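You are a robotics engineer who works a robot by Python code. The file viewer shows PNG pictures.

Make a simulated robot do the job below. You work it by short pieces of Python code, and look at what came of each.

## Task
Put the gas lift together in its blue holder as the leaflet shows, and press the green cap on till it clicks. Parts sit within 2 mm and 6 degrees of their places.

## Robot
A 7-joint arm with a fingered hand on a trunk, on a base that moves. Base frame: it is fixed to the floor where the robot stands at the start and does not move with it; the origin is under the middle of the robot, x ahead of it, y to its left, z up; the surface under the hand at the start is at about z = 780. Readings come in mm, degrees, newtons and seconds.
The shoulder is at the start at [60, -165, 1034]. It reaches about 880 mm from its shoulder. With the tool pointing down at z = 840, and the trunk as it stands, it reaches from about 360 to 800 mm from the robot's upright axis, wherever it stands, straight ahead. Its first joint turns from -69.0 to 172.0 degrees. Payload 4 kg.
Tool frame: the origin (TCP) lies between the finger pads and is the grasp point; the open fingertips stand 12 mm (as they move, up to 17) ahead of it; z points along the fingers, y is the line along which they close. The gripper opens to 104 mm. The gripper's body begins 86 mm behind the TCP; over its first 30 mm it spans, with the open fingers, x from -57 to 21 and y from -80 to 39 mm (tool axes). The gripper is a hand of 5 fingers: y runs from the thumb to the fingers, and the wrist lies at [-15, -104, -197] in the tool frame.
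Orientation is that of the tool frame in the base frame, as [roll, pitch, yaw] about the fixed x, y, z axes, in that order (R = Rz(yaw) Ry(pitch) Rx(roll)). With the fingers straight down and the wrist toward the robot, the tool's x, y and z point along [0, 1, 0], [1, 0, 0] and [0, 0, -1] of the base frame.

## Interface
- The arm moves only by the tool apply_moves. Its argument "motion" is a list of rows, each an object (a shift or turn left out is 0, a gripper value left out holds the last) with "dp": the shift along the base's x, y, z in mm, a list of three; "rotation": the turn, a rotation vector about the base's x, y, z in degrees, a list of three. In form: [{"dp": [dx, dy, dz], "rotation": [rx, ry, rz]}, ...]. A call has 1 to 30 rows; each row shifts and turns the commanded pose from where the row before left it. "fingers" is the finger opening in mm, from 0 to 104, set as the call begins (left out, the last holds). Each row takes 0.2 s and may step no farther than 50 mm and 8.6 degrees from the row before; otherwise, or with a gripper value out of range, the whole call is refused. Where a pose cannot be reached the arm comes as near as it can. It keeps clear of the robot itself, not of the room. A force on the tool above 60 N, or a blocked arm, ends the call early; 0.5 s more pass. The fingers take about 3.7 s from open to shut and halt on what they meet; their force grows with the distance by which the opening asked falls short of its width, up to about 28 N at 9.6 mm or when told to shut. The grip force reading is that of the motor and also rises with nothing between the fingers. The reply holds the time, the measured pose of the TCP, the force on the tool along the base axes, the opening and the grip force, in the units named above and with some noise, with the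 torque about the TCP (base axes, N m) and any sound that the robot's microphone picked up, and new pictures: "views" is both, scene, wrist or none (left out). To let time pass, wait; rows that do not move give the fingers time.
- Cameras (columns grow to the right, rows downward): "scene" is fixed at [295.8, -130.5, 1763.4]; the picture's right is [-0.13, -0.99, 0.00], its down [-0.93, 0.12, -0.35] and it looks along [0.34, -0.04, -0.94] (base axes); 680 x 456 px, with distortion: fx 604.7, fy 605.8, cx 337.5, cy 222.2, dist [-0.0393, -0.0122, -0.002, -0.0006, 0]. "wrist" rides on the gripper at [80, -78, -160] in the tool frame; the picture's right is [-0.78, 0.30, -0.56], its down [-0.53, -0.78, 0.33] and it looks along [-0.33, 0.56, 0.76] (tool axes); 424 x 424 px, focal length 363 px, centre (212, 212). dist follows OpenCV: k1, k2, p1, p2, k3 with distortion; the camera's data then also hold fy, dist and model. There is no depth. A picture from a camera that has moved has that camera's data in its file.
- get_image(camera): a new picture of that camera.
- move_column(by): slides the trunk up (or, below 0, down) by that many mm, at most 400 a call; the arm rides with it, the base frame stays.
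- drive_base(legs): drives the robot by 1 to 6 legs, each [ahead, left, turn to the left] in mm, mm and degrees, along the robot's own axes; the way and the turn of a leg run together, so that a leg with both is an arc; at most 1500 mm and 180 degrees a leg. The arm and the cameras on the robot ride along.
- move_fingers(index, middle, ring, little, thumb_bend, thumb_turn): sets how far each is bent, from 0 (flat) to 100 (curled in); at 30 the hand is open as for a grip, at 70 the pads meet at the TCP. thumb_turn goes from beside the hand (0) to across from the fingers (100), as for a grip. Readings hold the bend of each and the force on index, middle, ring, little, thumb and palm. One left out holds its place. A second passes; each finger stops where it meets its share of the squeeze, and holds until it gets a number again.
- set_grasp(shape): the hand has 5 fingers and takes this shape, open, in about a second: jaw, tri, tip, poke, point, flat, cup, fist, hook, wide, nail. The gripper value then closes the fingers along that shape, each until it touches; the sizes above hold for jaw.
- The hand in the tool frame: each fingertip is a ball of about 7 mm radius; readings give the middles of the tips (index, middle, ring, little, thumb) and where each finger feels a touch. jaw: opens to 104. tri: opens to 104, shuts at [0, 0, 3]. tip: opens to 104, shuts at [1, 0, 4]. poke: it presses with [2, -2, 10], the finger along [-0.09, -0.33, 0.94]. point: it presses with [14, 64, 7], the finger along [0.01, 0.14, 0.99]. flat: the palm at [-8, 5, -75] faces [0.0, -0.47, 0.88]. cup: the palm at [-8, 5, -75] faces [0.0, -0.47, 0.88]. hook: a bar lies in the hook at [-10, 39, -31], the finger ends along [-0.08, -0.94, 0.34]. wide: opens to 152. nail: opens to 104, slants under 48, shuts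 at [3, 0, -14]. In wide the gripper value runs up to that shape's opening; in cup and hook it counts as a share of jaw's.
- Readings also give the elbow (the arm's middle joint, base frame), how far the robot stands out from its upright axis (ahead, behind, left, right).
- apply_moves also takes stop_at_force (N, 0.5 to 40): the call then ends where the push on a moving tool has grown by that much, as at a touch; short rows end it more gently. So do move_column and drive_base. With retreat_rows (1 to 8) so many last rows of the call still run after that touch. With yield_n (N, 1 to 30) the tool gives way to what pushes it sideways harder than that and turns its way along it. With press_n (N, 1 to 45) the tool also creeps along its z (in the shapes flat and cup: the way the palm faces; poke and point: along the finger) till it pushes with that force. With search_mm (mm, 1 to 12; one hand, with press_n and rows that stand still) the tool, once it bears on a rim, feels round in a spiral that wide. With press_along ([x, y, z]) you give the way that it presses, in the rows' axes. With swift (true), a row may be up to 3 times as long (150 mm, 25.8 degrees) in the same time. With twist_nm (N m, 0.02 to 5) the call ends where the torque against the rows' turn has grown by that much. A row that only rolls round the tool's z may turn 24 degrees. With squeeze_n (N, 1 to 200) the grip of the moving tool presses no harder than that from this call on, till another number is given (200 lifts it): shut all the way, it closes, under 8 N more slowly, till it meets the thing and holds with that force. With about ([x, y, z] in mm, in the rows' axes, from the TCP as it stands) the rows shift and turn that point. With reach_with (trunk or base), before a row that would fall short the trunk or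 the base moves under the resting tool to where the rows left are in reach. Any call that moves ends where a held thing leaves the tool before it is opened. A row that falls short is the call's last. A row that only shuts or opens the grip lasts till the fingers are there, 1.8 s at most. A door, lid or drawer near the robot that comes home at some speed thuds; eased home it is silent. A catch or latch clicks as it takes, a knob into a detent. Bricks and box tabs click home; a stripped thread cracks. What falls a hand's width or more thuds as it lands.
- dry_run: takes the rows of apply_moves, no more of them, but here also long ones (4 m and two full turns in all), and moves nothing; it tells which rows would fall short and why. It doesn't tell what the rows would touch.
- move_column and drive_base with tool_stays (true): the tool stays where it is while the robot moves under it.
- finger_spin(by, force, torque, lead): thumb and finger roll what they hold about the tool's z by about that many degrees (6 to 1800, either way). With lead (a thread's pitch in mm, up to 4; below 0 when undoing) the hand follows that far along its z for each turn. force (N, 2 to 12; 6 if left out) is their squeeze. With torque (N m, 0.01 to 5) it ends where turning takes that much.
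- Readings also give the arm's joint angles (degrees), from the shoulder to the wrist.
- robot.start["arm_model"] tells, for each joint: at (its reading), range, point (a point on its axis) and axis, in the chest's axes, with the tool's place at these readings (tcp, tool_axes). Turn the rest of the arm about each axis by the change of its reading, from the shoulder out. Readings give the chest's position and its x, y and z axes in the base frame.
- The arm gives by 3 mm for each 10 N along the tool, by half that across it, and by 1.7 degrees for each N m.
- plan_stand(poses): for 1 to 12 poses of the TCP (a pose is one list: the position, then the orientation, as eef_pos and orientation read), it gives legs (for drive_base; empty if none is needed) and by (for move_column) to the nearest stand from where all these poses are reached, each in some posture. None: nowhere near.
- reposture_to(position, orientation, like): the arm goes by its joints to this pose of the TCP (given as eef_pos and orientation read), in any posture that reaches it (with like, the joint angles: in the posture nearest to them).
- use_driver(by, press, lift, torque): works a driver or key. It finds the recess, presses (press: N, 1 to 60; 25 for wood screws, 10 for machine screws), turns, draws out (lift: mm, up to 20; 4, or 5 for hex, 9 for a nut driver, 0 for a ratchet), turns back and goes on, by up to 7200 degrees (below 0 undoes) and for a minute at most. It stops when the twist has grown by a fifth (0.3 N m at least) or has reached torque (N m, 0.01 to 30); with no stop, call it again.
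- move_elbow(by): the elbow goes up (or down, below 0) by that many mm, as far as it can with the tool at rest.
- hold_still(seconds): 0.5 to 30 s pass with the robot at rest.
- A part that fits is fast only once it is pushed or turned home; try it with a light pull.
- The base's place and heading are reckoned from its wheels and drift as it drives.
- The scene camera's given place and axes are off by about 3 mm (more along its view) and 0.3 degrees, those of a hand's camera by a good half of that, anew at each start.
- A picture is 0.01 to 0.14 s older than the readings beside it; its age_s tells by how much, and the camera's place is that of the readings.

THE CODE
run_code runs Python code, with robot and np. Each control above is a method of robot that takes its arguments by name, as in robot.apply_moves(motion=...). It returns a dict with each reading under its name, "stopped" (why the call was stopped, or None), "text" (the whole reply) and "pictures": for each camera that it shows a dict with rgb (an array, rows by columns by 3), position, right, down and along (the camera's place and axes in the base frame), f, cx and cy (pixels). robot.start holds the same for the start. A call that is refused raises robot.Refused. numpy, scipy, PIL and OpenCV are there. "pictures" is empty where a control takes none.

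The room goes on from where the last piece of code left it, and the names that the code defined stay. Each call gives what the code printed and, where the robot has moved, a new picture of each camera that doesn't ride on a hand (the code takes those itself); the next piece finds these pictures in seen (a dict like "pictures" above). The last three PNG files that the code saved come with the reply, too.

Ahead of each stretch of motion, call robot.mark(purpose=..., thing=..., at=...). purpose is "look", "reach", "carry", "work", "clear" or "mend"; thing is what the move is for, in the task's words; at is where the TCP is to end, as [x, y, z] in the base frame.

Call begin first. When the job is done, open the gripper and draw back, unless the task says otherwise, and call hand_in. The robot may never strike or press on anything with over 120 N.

Request:
begin()

```text
The code runs in /workdir/runs/start0.
time: 0.0
eef_pos: [457.1, -251.9, 1025.9]
orientation: [-179.9, 0.0, 90.1]
force: [0.2, -0.2, -0.7]
moment: [0.0, -0.03, 0.01]
finger_gap: 103.4
finger_force: 0.1
shape: jaw
bend: [30.0, 30.0, 30.0, 30.0, 30.0, 97.0]
finger forces: [0.0, 0.0, 0.0, 0.0, 0.1, 0.0]
fingertips: [[5.5, 57.6, 2.7], [-10.9, 58.8, 3.7], [-27.2, 58.8, -0.1], [-43.0, 57.5, -18.6], [0.7, -58.7, 2.0]]
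joint angles: [69.2, 56.7, -22.6, 120.8, 71.3, -115.3, 42.2]
elbow: [248.9, -446.2, 984.7]
trunk travel left (down, up): [-529.0, 381.0]
robot x, y, heading: [2.2, -0.6, 0.1]
stands out: [534.0, 240.0, 240.0, 529.0]
chest position: [1.9, -4.3, 1033.9]
chest axes: [[1.0, 0.0, -0.002], [0.0, 1.0, 0.0032], [0.002, -0.0032, 1.0]]
at 0 s; pictures: scene
```

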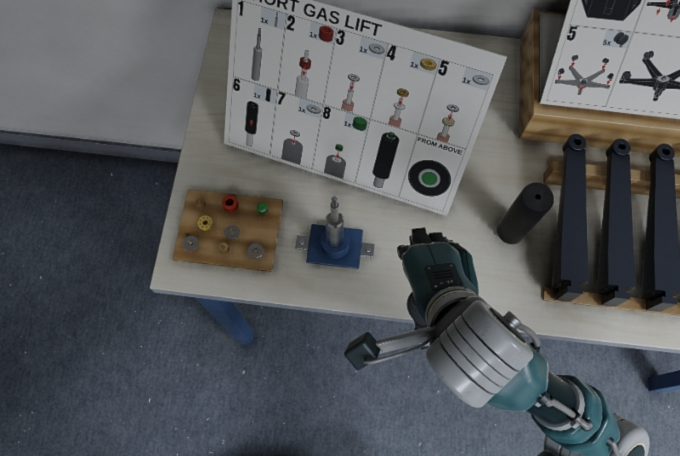

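```python
from PIL import Image
import cv2, json
print(robot.start.keys())
print(robot.start['arm_model'])
print({k:(v if k!='rgb' else v.shape) for k,v in robot.start['pictures']['scene'].items()})
def crop(rgb,box,s,name):
    im=Image.fromarray(rgb).crop(box); im=im.resize((int(im.width*s),int(im.height*s)),Image.LANCZOS); im.save(name)
ims=[robot.get_image(camera='scene')['pictures']['scene'] for i in range(12)]
sc=ims[0]
avg=np.mean([i['rgb'].astype(float) for i in ims],0).astype(np.uint8)
crop(avg,(215,0,515,225),4,'leaf.png')
crop(avg,(160,170,400,290),5,'parts.png')
w=robot.get_image(camera='wrist')['pictures']['wrist']
print({k:(v if k!='rgb' else v.shape) for k,v in w.items()})
crop(w['rgb'],(0,0,424,424),2,'w.png')
```

```text
dict_keys(['stopped', 'text', 'time', 'eef_pos', 'orientation', 'force', 'moment', 'finger_gap', 'finger_force', 'shape', 'bend', 'finger forces', 'fingertips', 'joint angles', 'elbow', 'trunk travel left (down, up)', 'robot x, y, heading', 'stands out', 'chest position', 'chest axes', 'pictures', 'arm_model'])
{'at': [69.16, 56.66, -22.61, 120.76, 71.34, -115.28, 42.17], 'range': [[-66.0, 170.0], [-23.0, 147.0], [-147.0, 147.0], [2.0, 144.0], [-164.0, 164.0], [-115.0, 115.0], [-172.0, 172.0]], 'point': [[57.9, -91.7, 0.3], [57.9, -161.7, 0.6], [110.3, -246.9, -19.0], [245.2, -441.7, -49.7], [288.7, -391.2, 30.7], [348.7, -258.2, 192.1], [382.0, -258.5, 148.3]], 'axis': [[0.0, -1.0, 0.0032], [-0.3538, -0.003, -0.9353], [0.514, -0.8361, -0.1917], [-0.5853, -0.5053, 0.6341], [0.276, 0.6112, 0.7418], [0.535, -0.7388, 0.4098], [0.6042, -0.0044, -0.7968]], 'slides': [False, False, False, False, False, False, False], 'tcp': [453.8, -244.3, -4.9], 'tool_axes': [[-0.0002, 1.0, -0.0056], [1.0, 0.0002, 0.003], [0.003, -0.0056, -1.0]]}
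{'position': array([ 295.8, -130.5, 1763.4]), 'right': array([-0.1268, -0.9919,  0.    ]), 'down': array([-0.9308,  0.119 , -0.3456]), 'along': array([ 0.3428, -0.0438, -0.9384]), 'f': 604.7, 'cx': 337.5, 'cy': 222.2, 'fy': 605.8, 'dist': array([-0.0393, -0.0122, -0.002 , -0.0006,  0.    ]), 'model': 'radial', 'age_s': 0.069, 'rgb': (456, 680, 3)}
{'position': array([ 380.4, -170.8, 1185.9]), 'right': array([ 0.297, -0.777,  0.555]), 'down': array([-0.7779, -0.534 , -0.3314]), 'along': array([ 0.5538, -0.3333, -0.763 ]), 'f': 362.8, 'cx': 212.0, 'cy': 212.0, 'age_s': 0.038, 'rgb': (424, 424, 3)}
at 0 s; pictures: leaf.png, parts.png, w.png
```

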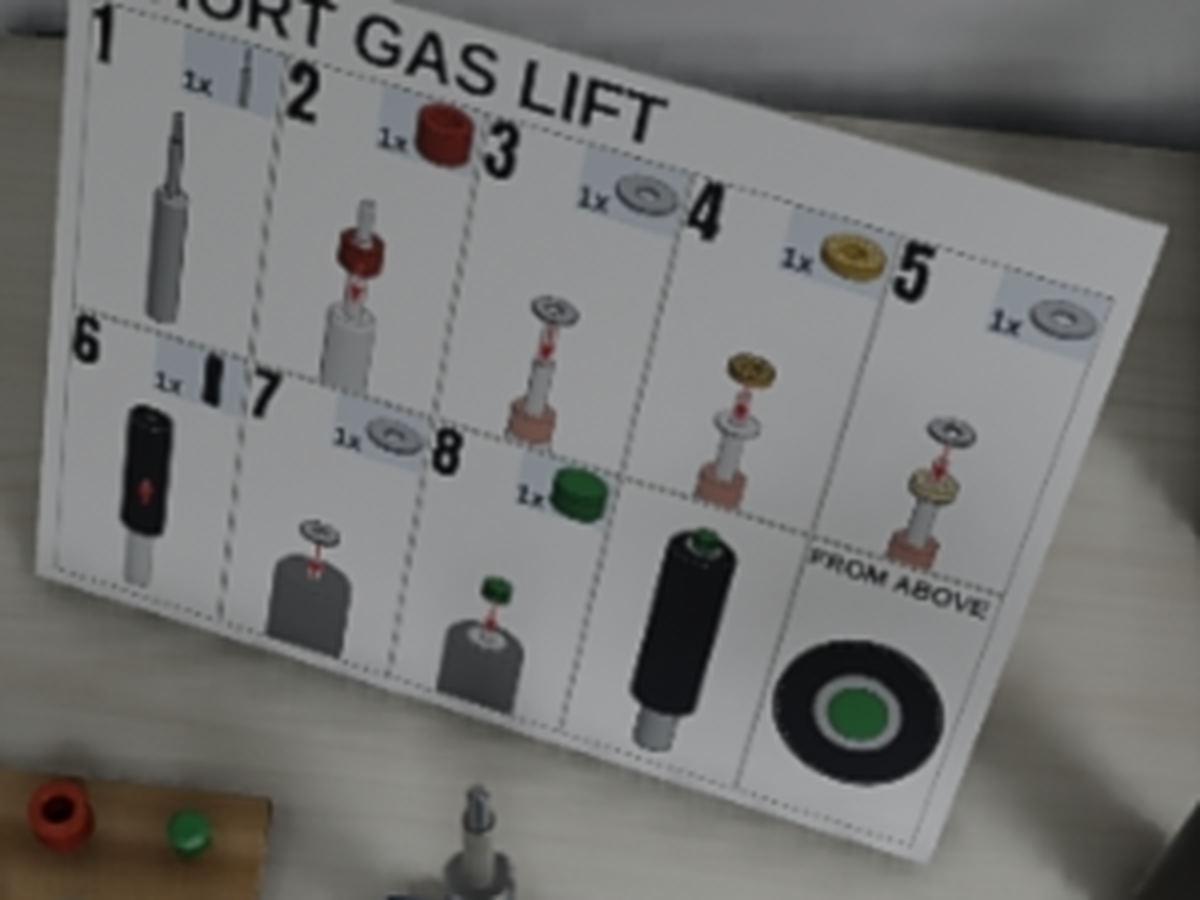

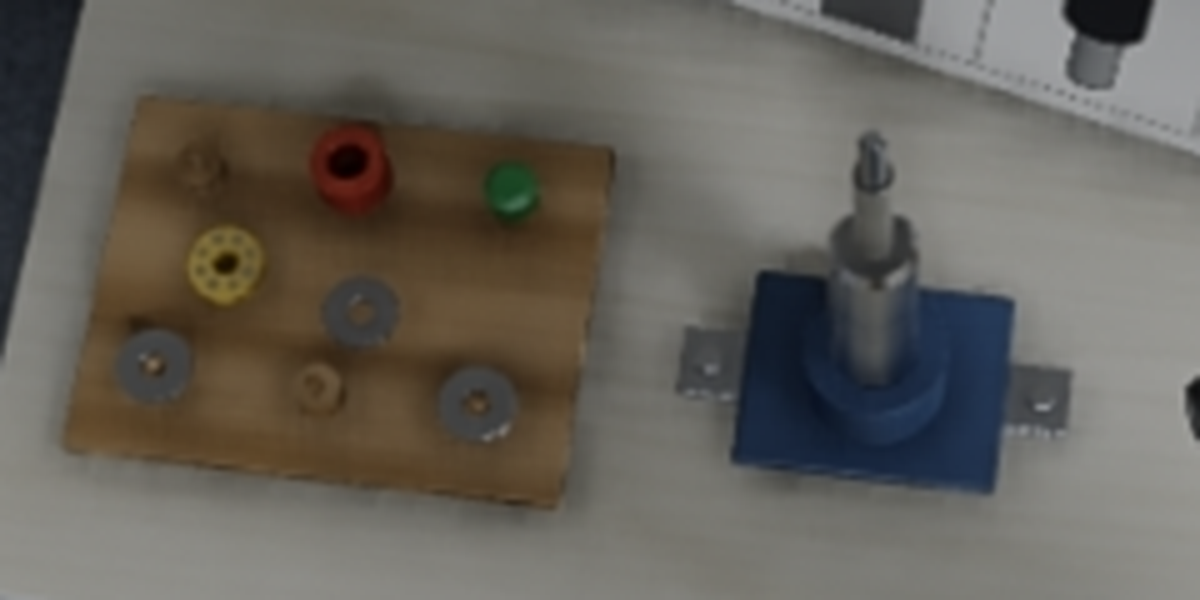

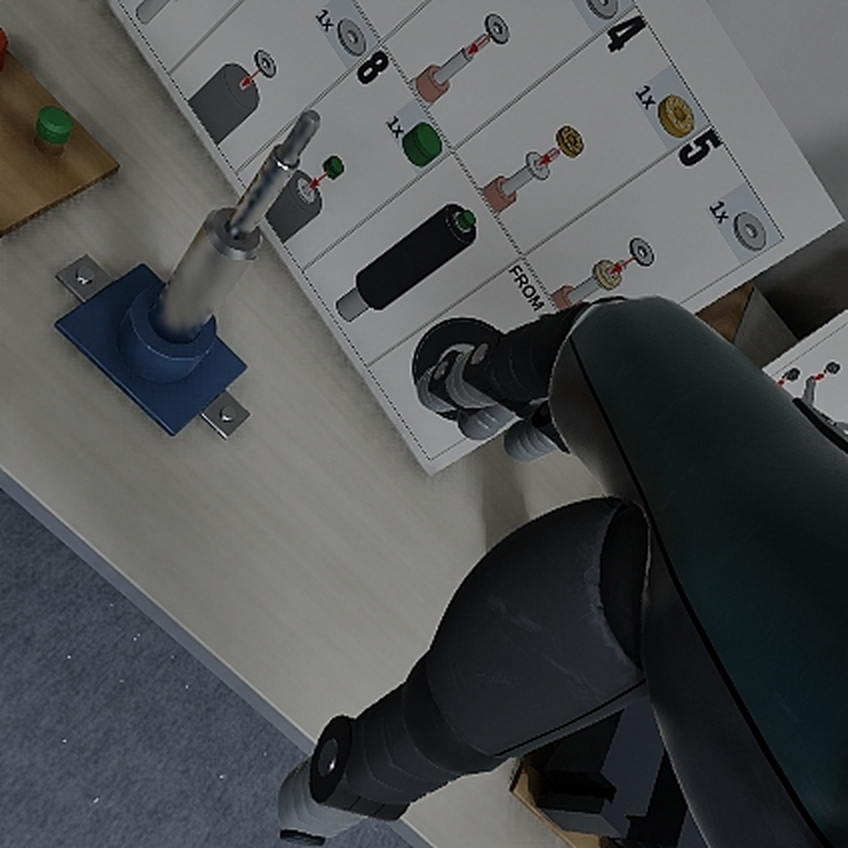

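```python
from scipy.spatial.transform import Rotation as Rot
from scipy.optimize import least_squares
np.set_printoptions(precision=2,suppress=True,linewidth=160)
def grab(cam,n=8):
    rs=[robot.get_image(camera=cam) for i in range(n)]
    ps=[r['pictures'][cam] for r in rs]
    p=dict(ps[-1]); p['rgb']=np.clip(np.mean([i['rgb'].astype(float) for i in ps],0)+.5,0,255).astype(np.uint8)
    p['fl']=np.mean([i['rgb'].astype(float) for i in ps],0)
    for k in ['position','right','down','along']:
        p[k]=np.mean([np.array(i[k]) for i in ps],0)
    p['r']=rs[-1]
    return p
def Kof(p):
    return np.array([[p['f'],0,p['cx']],[0,p.get('fy',p['f']),p['cy']],[0,0,1.]]),np.array(p.get('dist',np.zeros(5)),float)
def Rof(p):
    R=np.array([p['right'],p['down'],p['along']],float).T
    u,s,vt=np.linalg.svd(R); return u@vt
def ray(p,uv):
    K,d=Kof(p); n=cv2.undistortPoints(np.array([[uv]],float),K,d)[0,0]
    v=Rof(p)@np.array([n[0],n[1],1]); return np.array(p['position'],float),v/np.linalg.norm(v)
def atz(p,uv,z):
    o,v=ray(p,uv); return o+v*(z-o[2])/v[2]
def proj(p,X):
    K,d=Kof(p); X=np.atleast_2d(np.array(X,float)); c=(X-p['position'])@Rof(p)
    return cv2.projectPoints(c,np.zeros(3),np.zeros(3),K,d)[0][:,0]
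def tri(obs):
    A=np.zeros((3,3));b=np.zeros(3)
    for p,uv in obs:
        o,v=ray(p,uv); M=np.eye(3)-np.outer(v,v); A+=M;b+=M@o
    X=np.linalg.solve(A,b); return X,[proj(p,X)[0]-uv for p,uv in obs]
from PIL import ImageDraw
def view(p,box,s,name,pts=None,gamma=1.0,grid=10,lines=None):
    a=p['fl'] if 'fl' in p else p['rgb'].astype(float)
    a=(255*(a/255)**gamma).clip(0,255).astype(np.uint8)
    im=Image.fromarray(a).crop(box); im=im.resize((int(im.width*s),int(im.height*s)),Image.BICUBIC)
    d=ImageDraw.Draw(im)
    f=lambda u,v:((u+.5-box[0])*s,(v+.5-box[1])*s)
    if grid:
        for u in range((box[0]//grid+1)*grid,box[2],grid):
            x,_=f(u,0); d.line([x,0,x,6],fill='yellow'); d.text((x-8,8),str(u),fill='yellow')
        for v in range((box[1]//grid+1)*grid,box[3],grid):
            _,y=f(0,v); d.line([0,y,6,y],fill='yellow'); d.text((8,y-5),str(v),fill='yellow')
    if pts is not None:
        for u,v in pts:
            x,y=f(u,v); d.ellipse([x-1,y-1,x+1,y+1],fill='cyan')
    if lines is not None:
        for L in lines: d.line([f(u,v) for u,v in L],fill='cyan')
    if name: im.save(name)
    return im
S0=grab('scene',24); W0=grab('wrist',16)
print(W0['r'].keys())
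view(S0,(170,180,290,275),9,'a.png',gamma=.8)
view(S0,(485,170,570,255),10,'b.png',gamma=.55)
view(W0,(0,40,180,230),6,'c.png',gamma=.7)
```

```text
dict_keys(['stopped', 'text', 'taken', 'pictures'])
at 0 s; pictures: a.png, b.png, c.png
```

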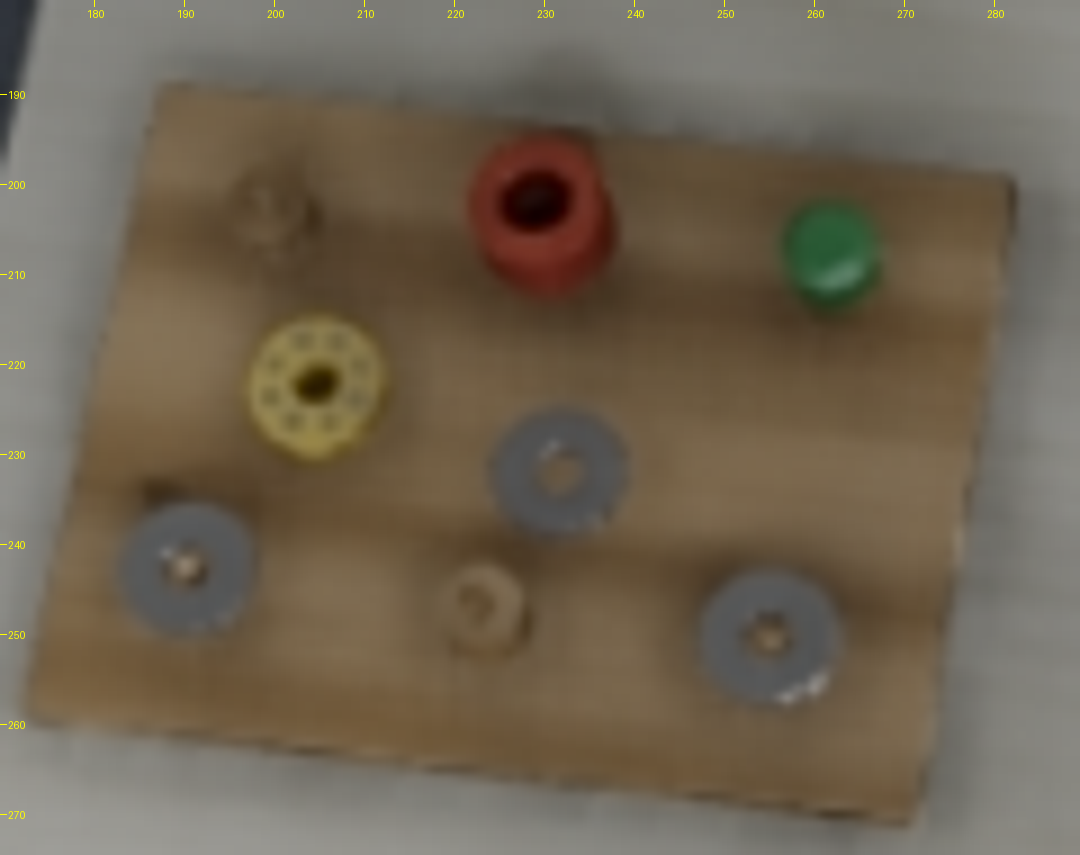

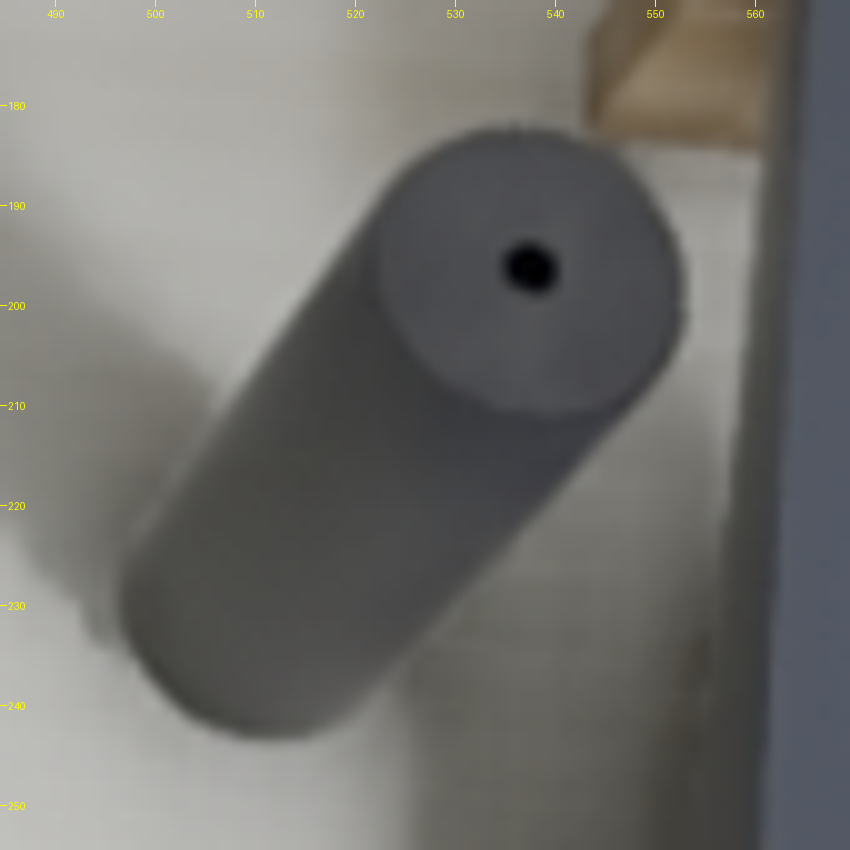

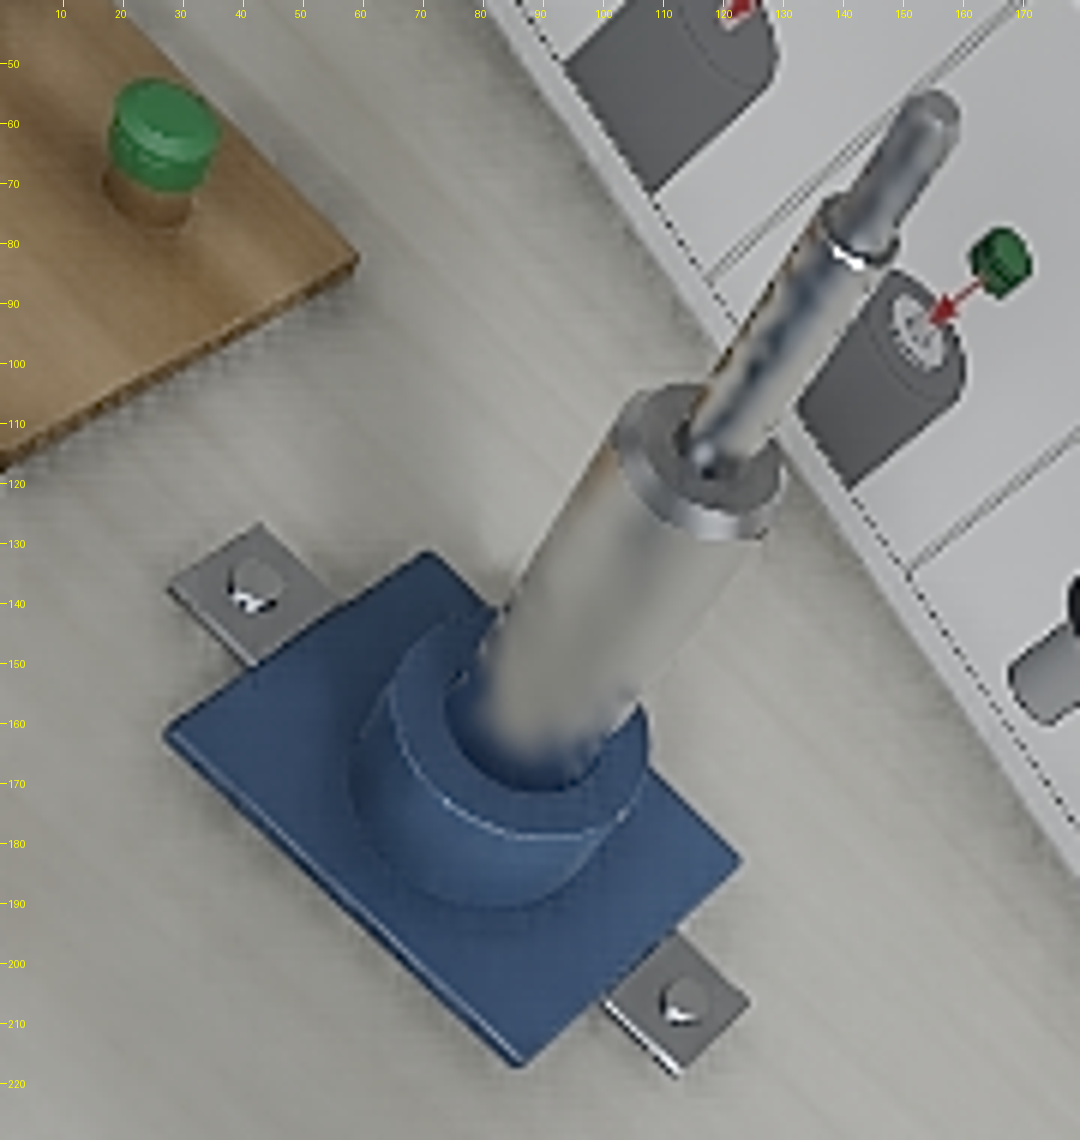

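```python
view(S0,(290,185,380,275),11,'a.png',gamma=.7)
print('cap top',tri([(S0,(261.8,207)),(W0,(27.6,59.5))]))
print('pin top',tri([(S0,(333.6,198.3)),(W0,(155,58))]))
print('board corner',tri([(S0,(281.8,199)),(W0,(59,82))]))
print('plate corners',tri([(S0,(311.5,223.8)),(W0,(71,131))]),tri([(S0,(306,261.7)),(W0,(27,161.5))]),tri([(S0,(358,267.5)),(W0,(86.3,216.7))]),tri([(S0,(362.3,229.3)),(W0,(123,182.5))]))
for n,uv,z in [('red',(229,201.7),815),('bearing',(204.6,222),790),('wflat',(231.5,232),786),('w1',(190.2,242.7),802),('w2',(255,250.3),802),('tube bottom',(510.7,229.8),780),('tube top',(537.4,196.3),900)]:
    print(n,atz(S0,uv,z))
print('leaflet',atz(S0,(224,144),780),atz(S0,(447,215),780),tri([(S0,(447,215)),(W0,(215.5,236.5))]),tri([(S0,(506.3,56.5)),(W0,(422,112))]))
print('table edge',atz(S0,(151,289),780),atz(S0,(400,317),780))
```

```text
cap top (array([690.82, -49.81, 801.14]), [array([-0.31,  0.24]), array([0.63, 0.12])])
pin top (array([ 615.21, -166.17,  986.88]), [array([ 0.22, -0.05]), array([-0.35, -0.23])])
board corner (array([713.21, -83.96, 772.95]), [array([-0.26,  0.16]), array([0.45, 0.12])])
plate corners (array([ 660.68, -130.98,  771.85]), [array([-0.23,  0.11]), array([0.36, 0.11])]) (array([ 594.97, -113.74,  766.44]), [array([-0.28,  0.22]), array([0.6 , 0.05])]) (array([ 574.79, -201.88,  762.78]), [array([ 0.13, -0.02]), array([-0.17, -0.1 ])]) (array([ 640.46, -218.21,  769.11]), [array([ 0.02, -0.  ]), array([-0.02, -0.01])])
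red [702.14   2.85 815.  ]
bearing [680.61  50.53 790.  ]
wflat [658.1    6.35 786.  ]
w1 [641.93  74.28 802.  ]
w2 [614.98 -32.64 802.  ]
tube bottom [ 602.95 -472.12  780.  ]
tube top [ 614.05 -484.28  900.  ]
leaflet [831.49   9.48 780.  ] [ 644.01 -367.46  780.  ] (array([ 645.11, -368.44,  776.54]), [array([0.09, 0.06]), array([-0.05, -0.12])]) (array([ 778.71, -437.61, 1037.96]), [array([1.38, 0.62]), array([-0.85, -1.64])])
table edge [576.48 148.02 780.  ] [ 477.72 -257.22  780.  ]
at 0 s; pictures: a.png
```

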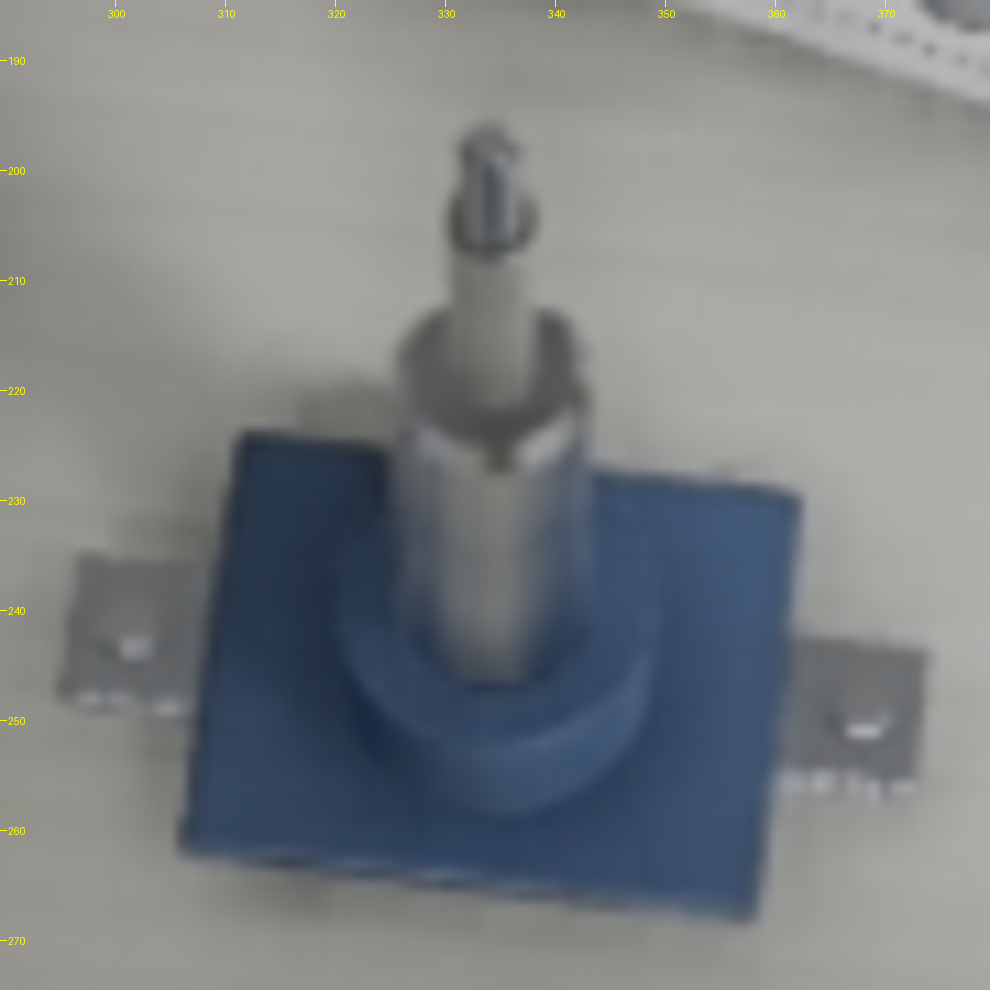

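```python
AM=robot.start['arm_model']
def fk(q):
    T=np.eye(4)
    for i in range(7):
        a=np.array(AM['axis'][i]);a/=np.linalg.norm(a);p=np.array(AM['point'][i])
        R=Rot.from_rotvec(a*np.radians(q[i]-AM['at'][i])).as_matrix()
        Ti=np.eye(4);Ti[:3,:3]=R;Ti[:3,3]=p-R@p;T=T@Ti
        if i==2: el=(T@np.r_[AM['point'][3],1])[:3]
    return (T@np.r_[AM['tcp'],1])[:3],T[:3,:3]@np.array(AM['tool_axes']).T,el
rng=np.array(AM['range'])
def Rdown(yaw): return Rot.from_euler('xyz',[180,0,yaw],degrees=True).as_matrix()
def ik(P,yaw,cz,q0=None):
    P=np.array(P)-np.array([1.9,-4.3,cz]);Rt=Rdown(yaw)
    mid=rng.mean(1);h=(rng[:,1]-rng[:,0])/2
    def f(q):
        p,R,_=fk(q); return np.r_[p-P,200*Rot.from_matrix(R@Rt.T).as_rotvec(),0.5*((q-mid)/h)**4]
    q0=np.clip(AM['at'] if q0 is None else q0,rng[:,0]+1,rng[:,1]-1)
    s=least_squares(f,q0,bounds=(rng[:,0],rng[:,1]),max_nfev=80)
    return s.x,np.linalg.norm(s.fun[:6]),np.min(np.minimum(s.x-rng[:,0],rng[:,1]-s.x))
for cz in [1034,1134,1200,1260]:
    print('chest',cz)
    for n,P,yaw in [('red',(702,3,810),90),('red',(702,3,810),110),('bear',(680,50,785),110),('flat',(658,6,782),140),('flat',(658,6,782),167),('pin',(612,-166,1000),90),('pin',(612,-166,1000),110),('pin',(612,-166,1000),140),('tube',(603,-472,915),90),('tubeup',(612,-166,1140),90),('tubeup',(612,-166,1140),110)]:
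        q,e,m=ik(P,yaw,cz); print('  ',n,yaw,q.round(0),round(e,1),round(m))
print(robot.plan_stand(poses=[[702,3,810,180,0,100],[680,50,785,180,0,110],[612,-166,1000,180,0,100],[603,-472,915,180,0,90],[612,-166,1140,180,0,100]])['text'])
```

```text
chest 1034
   red 90 [ 71.  15. -62.  71.  37. -79.  48.] 0.0 36
   red 110 [ 68.  16. -55.  70.  45. -73.  23.] 0.0 39
   bear 110 [ 77.  17. -78.  73.  54. -64.  38.] 0.0 40
   flat 140 [ 69.  24. -64.  74.  71. -64.  -7.] 0.0 47
   flat 167 [ 74.  20. -67.  58.  94. -69. -46.] 0.0 43
   pin 90 [ 95.  45. -68.  95.  68. -89.  45.] 0.0 26
   pin 110 [ 90.  47. -61.  91.  76. -84.  22.] 0.0 31
   pin 140 [ 91.  46. -62.  80.  95. -82. -14.] 0.0 33
   tube 90 [ 58.  61. -24.  75.  64. -83.  -2.] 0.0 32
   tubeup 90 [114.  38. -74.  77.  79. -95.  38.] 0.0 20
   tubeup 110 [113.  40. -72.  74.  88. -90.  16.] 0.0 25
chest 1134
   red 90 [ 70.  16. -77.  67.  40. -65.  56.] 0.0 39
   red 110 [ 67.  18. -72.  66.  49. -57.  29.] 0.0 41
   bear 110 [ 66.  14. -75.  67.  44. -57.  36.] 0.0 37
   flat 140 [ 61.  22. -66.  68.  69. -54. -12.] 0.0 45
   flat 167 [ 65.  16. -65.  51.  90. -64. -55.] 0.0 39
   pin 90 [ 72.  45. -54. 101.  53. -89.  44.] 0.0 26
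   pin 110 [ 72.  48. -54.  97.  66. -79.  22.] 0.0 36
   pin 140 [ 77.  48. -59.  86.  90. -74. -16.] 0.0 41
   tube 90 [ 45.  63. -26.  76.  66. -69.  -1.] 0.0 46
   tubeup 90 [108.  45. -81.  91.  77. -86.  45.] 0.0 29
   tubeup 110 [101.  46. -70.  88.  83. -83.  22.] 0.0 32
chest 1200
   red 90 [ 63.  13. -75.  60.  34. -59.  55.] 0.0 36
   red 110 [ 62.  16. -71.  59.  46. -50.  27.] 0.0 39
   bear 110 [ 62.  12. -79.  59.  42. -48.  36.] 0.0 35
   flat 140 [ 57.  19. -67.  60.  69. -47. -18.] 0.0 42
   flat 167 [ 61.  12. -65.  41.  92. -59. -64.] 0.0 35
   pin 90 [ 68.  47. -62. 102.  51. -80.  48.] 0.0 35
   pin 110 [ 60.  46. -48.  98.  58. -76.  20.] 0.0 39
   pin 140 [ 66.  47. -54.  88.  84. -71. -18.] 0.0 44
   tube 90 [ 37.  60. -24.  74.  64. -62.  -3.] 0.0 53
   tubeup 90 [ 86.  45. -61.  97.  63. -91.  45.] 0.0 24
   tubeup 110 [ 84.  47. -58.  93.  73. -84.  22.] 0.0 31
chest 1260
   red 90 [ 64.  10. -88.  51.  38. -48.  61.] 0.0 33
   red 110 [ 59.  12. -75.  49.  46. -42.  25.] 0.0 35
   bear 110 [ 56.   7. -76.  48.  39. -41.  32.] 0.0 30
   flat 140 [ 56.  15. -75.  49.  78. -38. -26.] 0.0 38
   flat 167 [ 59.   3. -59.  21.  92. -57. -79.] 0.0 19
   pin 90 [ 57.  45. -56. 101.  43. -77.  47.] 0.0 38
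   pin 110 [ 54.  46. -51.  97.  55. -69.  21.] 0.0 46
   pin 140 [ 58.  46. -52.  86.  80. -66. -21.] 0.0 49
   tube 90 [ 33.  57. -24.  70.  63. -56.  -5.] 0.0 59
   tubeup 90 [ 74.  44. -54. 100.  55. -90.  44.] 0.0 25
   tubeup 110 [ 74.  47. -54.  97.  67. -81.  22.] 0.0 34
legs: [[75.0, 0.0, 0.0]]
by: 0.0
at 0 s; pictures: scene
```

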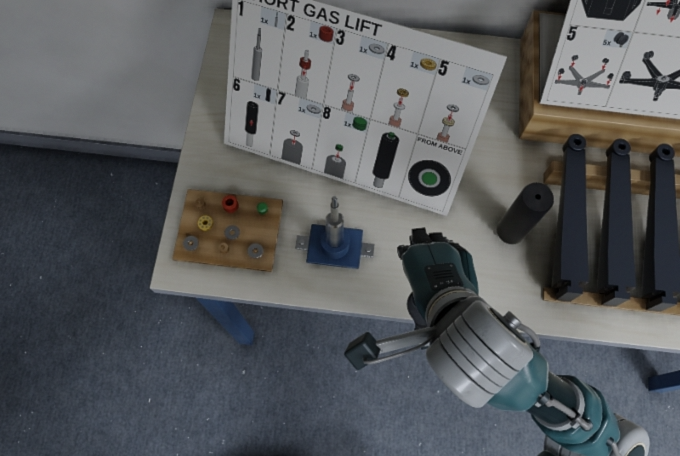

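```python
def dry(wps,start=None):
    p=np.array([457.1,-251.9,1025.9]) if start is None else np.array(start[:3]);y=90 if start is None else start[3];rows=[]
    for w in wps:
        rows.append({'dp':list(map(float,np.array(w[:3])-p)),'rotation':[0,0,float(w[3]-y)]});p=np.array(w[:3]);y=w[3]
    return robot.dry_run(motion=rows)['text']
print(dry([(600,-100,1040,100),(702,3,900,110),(702,3,805,110),(690,-20,1020,110),(612,-166,1020,110),(612,-166,930,110),(612,-166,1020,110),(642,74,900,110),(642,74,795,110),(680,50,785,110),(658,6,782,140),(658,6,782,165),(658,6,1020,165),(612,-166,1000,165),(612,-166,1000,120),(603,-472,1000,90),(603,-472,915,90),(603,-472,1140,90),(612,-166,1140,100),(612,-166,960,100)]))
print(dry([(600,-100,1040,90),(702,3,900,90),(702,3,805,90),(690,-20,1020,90),(612,-166,1020,90),(612,-166,930,90),(612,-166,1020,90),(642,74,900,90),(642,74,795,90),(680,50,785,90)]))
```

```text
every row is in reach
fingertips at the last pose, as now bent (base frame): [[668.0, -148.0, 958.0], [672.0, -165.0, 957.0], [675.0, -181.0, 961.0], [675.0, -196.0, 980.0], [554.0, -174.0, 959.0]]
every row is in reach
fingertips at the last pose, as now bent (base frame): [[738.0, 58.0, 783.0], [739.0, 41.0, 782.0], [739.0, 24.0, 786.0], [737.0, 9.0, 805.0], [621.0, 52.0, 784.0]]
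at 0 s; pictures: scene
```

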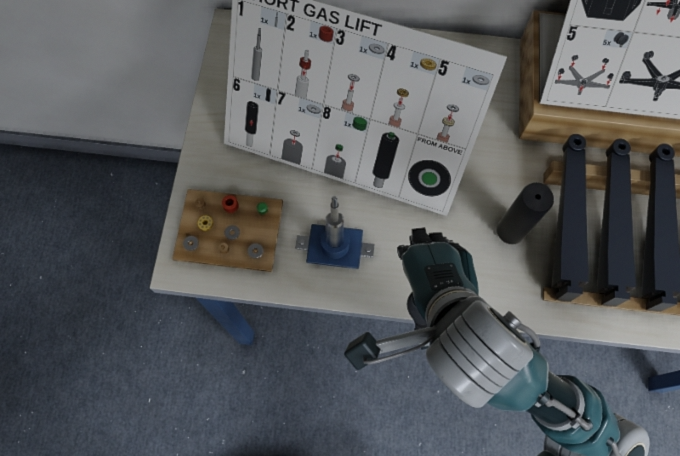

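```python
last=robot.start
LOG=[]
def st(r,full=False):
    global last
    last=r; LOG.append({k:v for k,v in r.items() if k!='pictures'})
    if full: print(r['text']); return r
    print('t',r['time'],'pos',r['eef_pos'],'ori',r['orientation'],'F',r['force'],'gap',r['finger_gap'],'ff',r['finger forces'],'stop',r['stopped'])
    for l in r['text'].splitlines():
        if not any(l.startswith(k) for k in ['time','eef_pos','orientation','force:','moment','finger_gap','finger_force','shape','bend','finger forces','fingertips','joint angles','elbow','trunk travel','robot x','stands out','chest']): print('   >',l)
    return r
def Rt(r=None): return Rot.from_euler('xyz',(r or last)['orientation'],degrees=True).as_matrix()
def pos(): return np.array(last['eef_pos'],float)
def path(pts,rad=40):
    pts=[np.array(p,float) for p in pts]; out=[pts[0]]
    for i in range(1,len(pts)-1):
        a,b,c=pts[i-1:i+2]; r1=min(rad,np.linalg.norm(a-b)*.5); r2=min(rad,np.linalg.norm(c-b)*.5)
        p0=b+(a-b)/np.linalg.norm(a-b)*r1; p2=b+(c-b)/np.linalg.norm(c-b)*r2
        for t in np.linspace(0,1,12): out.append((1-t)**2*p0+2*t*(1-t)*b+t*t*p2)
    out.append(pts[-1]); return np.array(out)
def rows_to(pts,yaw=None,step=30,R=None,rad=40,nmin=2):
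    P=path([pos()]+list(pts),rad); s=np.r_[0,np.cumsum(np.linalg.norm(np.diff(P,axis=0),axis=1))]
    if yaw is not None: R=Rdown(yaw)
    rv=np.zeros(3) if R is None else np.degrees(Rot.from_matrix(R@Rt().T).as_rotvec())
    n=int(min(30,max(nmin,np.ceil(s[-1]/step*1.3),np.ceil(np.linalg.norm(rv)/6*1.3))))
    t=(np.arange(n)+.5)/n; v=np.minimum(1,np.minimum(t,1-t)/.23); u=np.r_[0,np.cumsum(v)/v.sum()]
    Q=np.array([np.interp(u*s[-1],s,P[:,k]) for k in range(3)]).T
    return [{'dp':[float(x) for x in Q[i+1]-Q[i]],'rotation':[float(x) for x in rv*(u[i+1]-u[i])]} for i in range(n)]
def go(pts,yaw=None,step=30,R=None,rad=40,full=False,nmin=2,still=0,**kw):
    if np.ndim(pts)==1: pts=[pts]
    return st(robot.apply_moves(motion=rows_to(pts,yaw,step,R,rad,nmin)+[{'dp':[0,0,0]}]*still,**kw),full)
WV={'W0':W0}; W0['st']=robot.start
def wv(name,n=12):
    p=grab('wrist',n); p['st']={k:v for k,v in last.items() if k!='pictures'}; WV[name]=p; return p
robot.mark(purpose='reach',thing='red buffer',at=[702,3,810])
st(robot.set_grasp(shape='tri'),True)
go([570,-150,1030],yaw=100,fingers=48,full=True)
W1=wv('W1'); view(W1,(0,0,424,424),2.4,'a.png',gamma=.7,grid=20)
```

```text
time: 0.9
eef_pos: [457.2, -251.9, 1026.2]
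orientation: [-179.9, -0.1, 90.1]
force: [0.4, -0.3, 0.4]
moment: [0.0, 0.0, 0.01]
finger_gap: 102.2
finger_force: 0.2
shape: tri
bend: [31.0, 30.0, 92.0, 92.0, 30.0, 97.0]
finger forces: [0.0, 0.0, 0.1, 0.0, 0.1, 0.1]
fingertips: [[8.5, 58.0, 2.4], [-9.3, 58.9, 3.8], [-25.0, -7.7, -50.0], [-37.2, -7.9, -55.9], [0.7, -58.7, 2.0]]
joint angles: [69.2, 56.6, -22.6, 120.6, 71.4, -115.3, 42.2]
elbow: [248.9, -446.2, 984.7]
trunk travel left (down, up): [-529.0, 381.0]
robot x, y, heading: [2.2, -0.6, 0.1]
stands out: [534.0, 240.0, 240.0, 529.0]
chest position: [1.9, -4.3, 1033.9]
chest axes: [[1.0, 0.0, -0.002], [0.0, 1.0, 0.0032], [0.002, -0.0032, 1.0]]
time: 3.4
eef_pos: [569.4, -148.6, 1028.7]
orientation: [179.7, 0.4, 99.6]
force: [-0.4, -0.1, -0.3]
moment: [-0.01, -0.01, -0.01]
finger_gap: 47.6
finger_force: 0.0
shape: tri
bend: [52.0, 52.0, 95.0, 96.0, 52.0, 100.0]
finger forces: [0.0, 0.0, 0.0, 0.0, 0.0, 0.0]
fingertips: [[9.2, 31.0, 4.4], [-8.9, 30.5, 4.0], [-25.5, -6.8, -55.4], [-36.1, -8.5, -61.6], [0.7, -32.0, 2.8]]
joint angles: [85.5, 41.8, -48.2, 101.3, 66.1, -101.4, 37.3]
elbow: [324.3, -380.5, 1027.8]
joints allow a turn about the tool's z of: [130.0, -120.0]
trunk travel left (down, up): [-529.0, 381.0]
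robot x, y, heading: [2.2, -0.6, 0.1]
stands out: [638.0, 240.0, 240.0, 464.0]
chest position: [3.7, -3.2, 1035.4]
chest axes: [[1.0, 0.0, -0.0027], [0.0, 1.0, 0.0026], [0.0027, -0.0026, 1.0]]
at 3 s; pictures: scene, a.png
```

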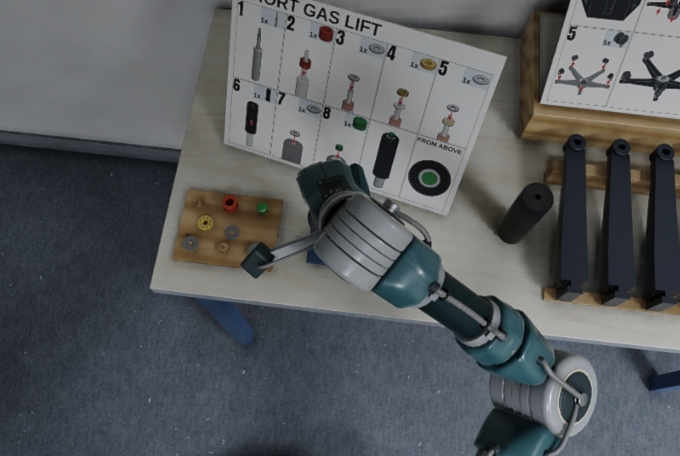

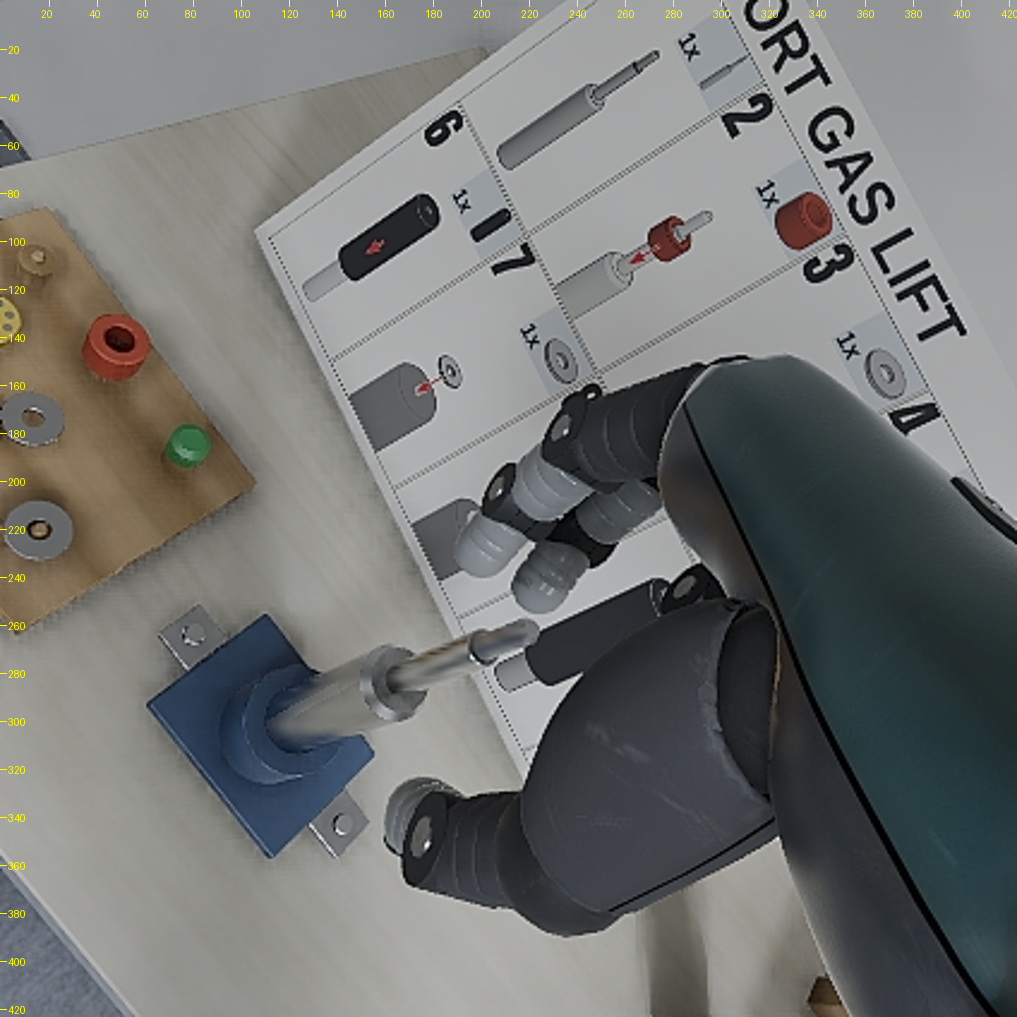

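```python
go([[625,-75,1005],[672,-15,900]],yaw=100,full=True)
W2=wv('W2'); view(W2,(0,0,424,424),2.4,'a.png',gamma=.7,grid=20)
view(W1,(50,240,240,370),6,'b.png',gamma=.7)
```

```text
time: 5.7
eef_pos: [672.3, -14.5, 902.1]
orientation: [-179.7, -0.3, 100.2]
force: [-0.3, 0.0, -0.5]
moment: [0.01, 0.0, 0.04]
finger_gap: 47.6
finger_force: 0.1
shape: tri
bend: [52.0, 52.0, 95.0, 96.0, 52.0, 100.0]
finger forces: [0.0, 0.1, 0.0, 0.0, 0.1, 0.0]
fingertips: [[9.2, 31.0, 4.4], [-8.9, 30.5, 4.0], [-25.5, -6.8, -55.4], [-36.1, -8.5, -61.6], [0.7, -32.0, 2.8]]
joint angles: [78.9, 21.5, -60.3, 81.1, 50.2, -85.0, 39.6]
elbow: [377.9, -272.8, 979.3]
joints allow a turn about the tool's z of: [100.0, -90.0]
trunk travel left (down, up): [-529.0, 381.0]
robot x, y, heading: [2.2, -0.6, 0.1]
stands out: [740.0, 240.0, 240.0, 355.0]
chest position: [2.9, -1.3, 1034.4]
chest axes: [[1.0, 0.0, -0.0034], [0.0, 1.0, 0.0017], [0.0034, -0.0017, 1.0]]
at 6 s; pictures: scene, a.png, b.png
```

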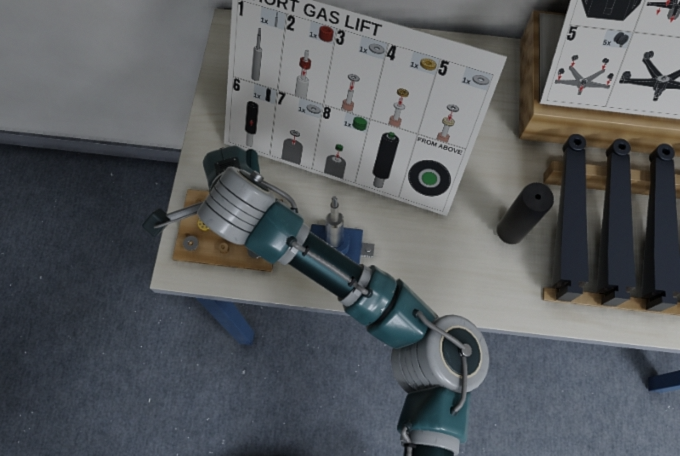

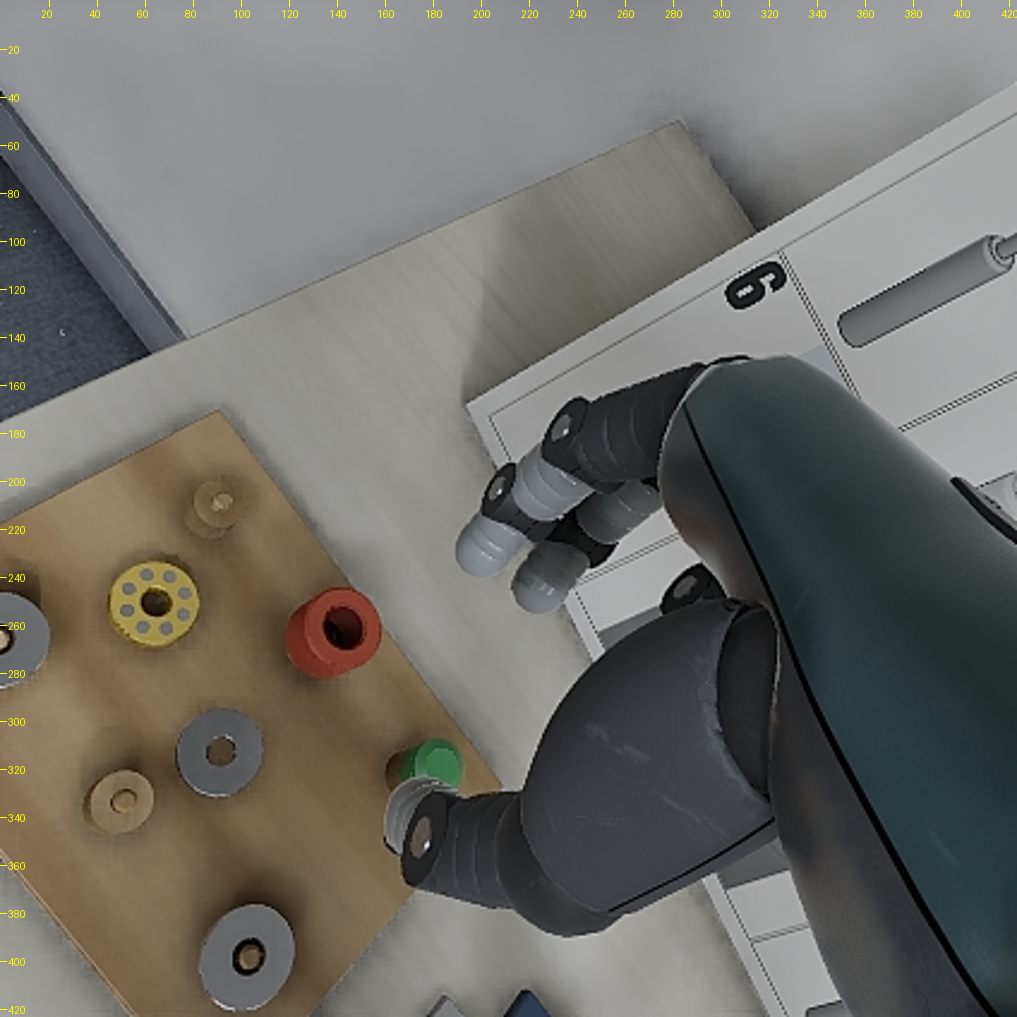

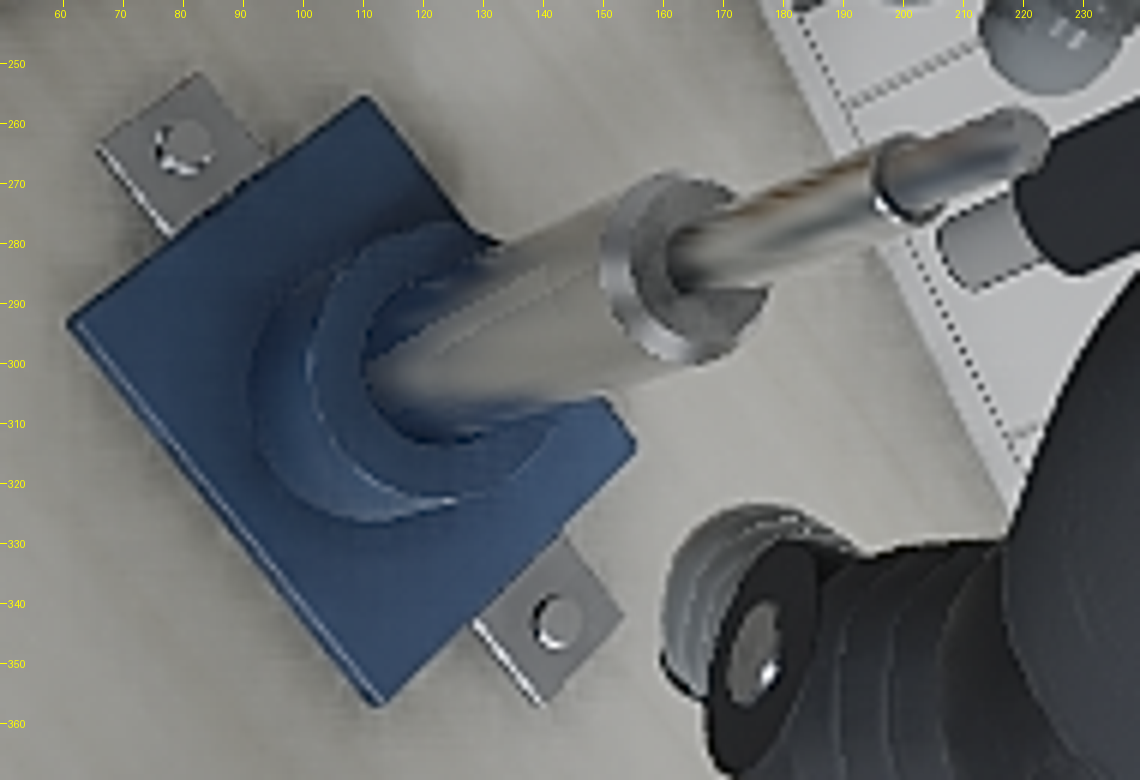

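```python
def T3(n,*obs):
    X,r=tri(obs); print(n,X,np.array(r).ravel()); return X
k=2.4
c=lambda x,y:(x/k-.5,y/k-.5)
T3('pin top',(W0,(155,58)),(W1,(219.7,262.5)))
T3('cyl top',(W0,(116.8,114)),(W1,(166,283)))
T3('plate1',(W0,(71,131)),(W1,(110.5,255)))
T3('plate2',(W0,(27,161.5)),(W1,(60.8,293)))
T3('plate3',(W0,(86.3,216.7)),(W1,(113,357)))
T3('plate4',(W0,(123,182.5)),(W1,(155.7,313.7)))
T3('cap',(W0,(27.6,59.5)),(W1,c(190,443)),(W2,c(437,763)))
T3('red top',(W1,c(120,339)),(W2,c(343,627)))
T3('wflat',(W1,c(33,418)),(W2,c(220.5,751)))
T3('w2',(W1,c(39,529.5)),(W2,c(248,957)))
T3('board c',(W1,c(48,207)),(W2,c(219,410)))
T3('board c2',(W0,(59,82)),(W1,c(256,482)))
T3('leaf c',(W1,c(254,232)),(W2,c(466,404)))
T3('table c',(W1,c(483,47)),(W2,c(683,119)))
for W in (W0,W1,W2):
    s=W['st']; R=Rt(s); print((W['position']-s['eef_pos'])@R, (R.T@Rof(W)).T.round(4).tolist())
view(W2,(0,190,220,424),5,'a.png',gamma=.7)
view(W1,(0,80,120,270),6,'b.png',gamma=.7)
```

```text
pin top [ 609.51 -166.66  991.91] [ 0.19 -0.05 -0.21  0.03]
cyl top [ 609.54 -166.15  912.85] [ 0.5  -0.11 -0.55  0.08]
plate1 [ 655.21 -131.34  779.72] [ 0.01 -0.   -0.01  0.  ]
plate2 [ 587.46 -115.05  780.3 ] [-0.11  0.01  0.11 -0.01]
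plate3 [ 566.22 -200.86  781.81] [ 0.2  -0.05 -0.22  0.04]
plate4 [ 632.58 -216.84  781.84] [ 0.06 -0.01 -0.06  0.01]
cap [685.72 -50.93 806.68] [-0.19  0.05  0.46 -0.23 -0.34  0.32]
red top [697.08   2.04 816.42] [-0.1   0.06  0.13 -0.1 ]
wflat [653.17   4.91 789.94] [-0.01  0.    0.01 -0.  ]
w2 [611.81 -33.01 801.69] [ 0.12 -0.05 -0.17  0.11]
board c [743.08  76.37 788.13] [-0.26  0.16  0.35 -0.24]
board c2 [706.05 -85.28 781.5 ] [-0.01  0.    0.01 -0.  ]
leaf c [827.13   9.11 783.05] [ 0.06 -0.07 -0.08  0.09]
table c [1128.43   10.05  781.8 ] [ 0.07 -0.26 -0.12  0.31]
[  81.23  -76.84 -159.87] [[-0.7775, 0.2947, -0.5555], [-0.5326, -0.7782, 0.3327], [-0.3343, 0.5546, 0.762]]
[  81.29  -76.29 -161.67] [[-0.7765, 0.2981, -0.5552], [-0.5351, -0.7773, 0.3309], [-0.3329, 0.554, 0.7631]]
[  80.74  -78.41 -159.17] [[-0.7761, 0.2947, -0.5575], [-0.5342, -0.777, 0.3329], [-0.3351, 0.5562, 0.7605]]
at 6 s; pictures: a.png, b.png
```

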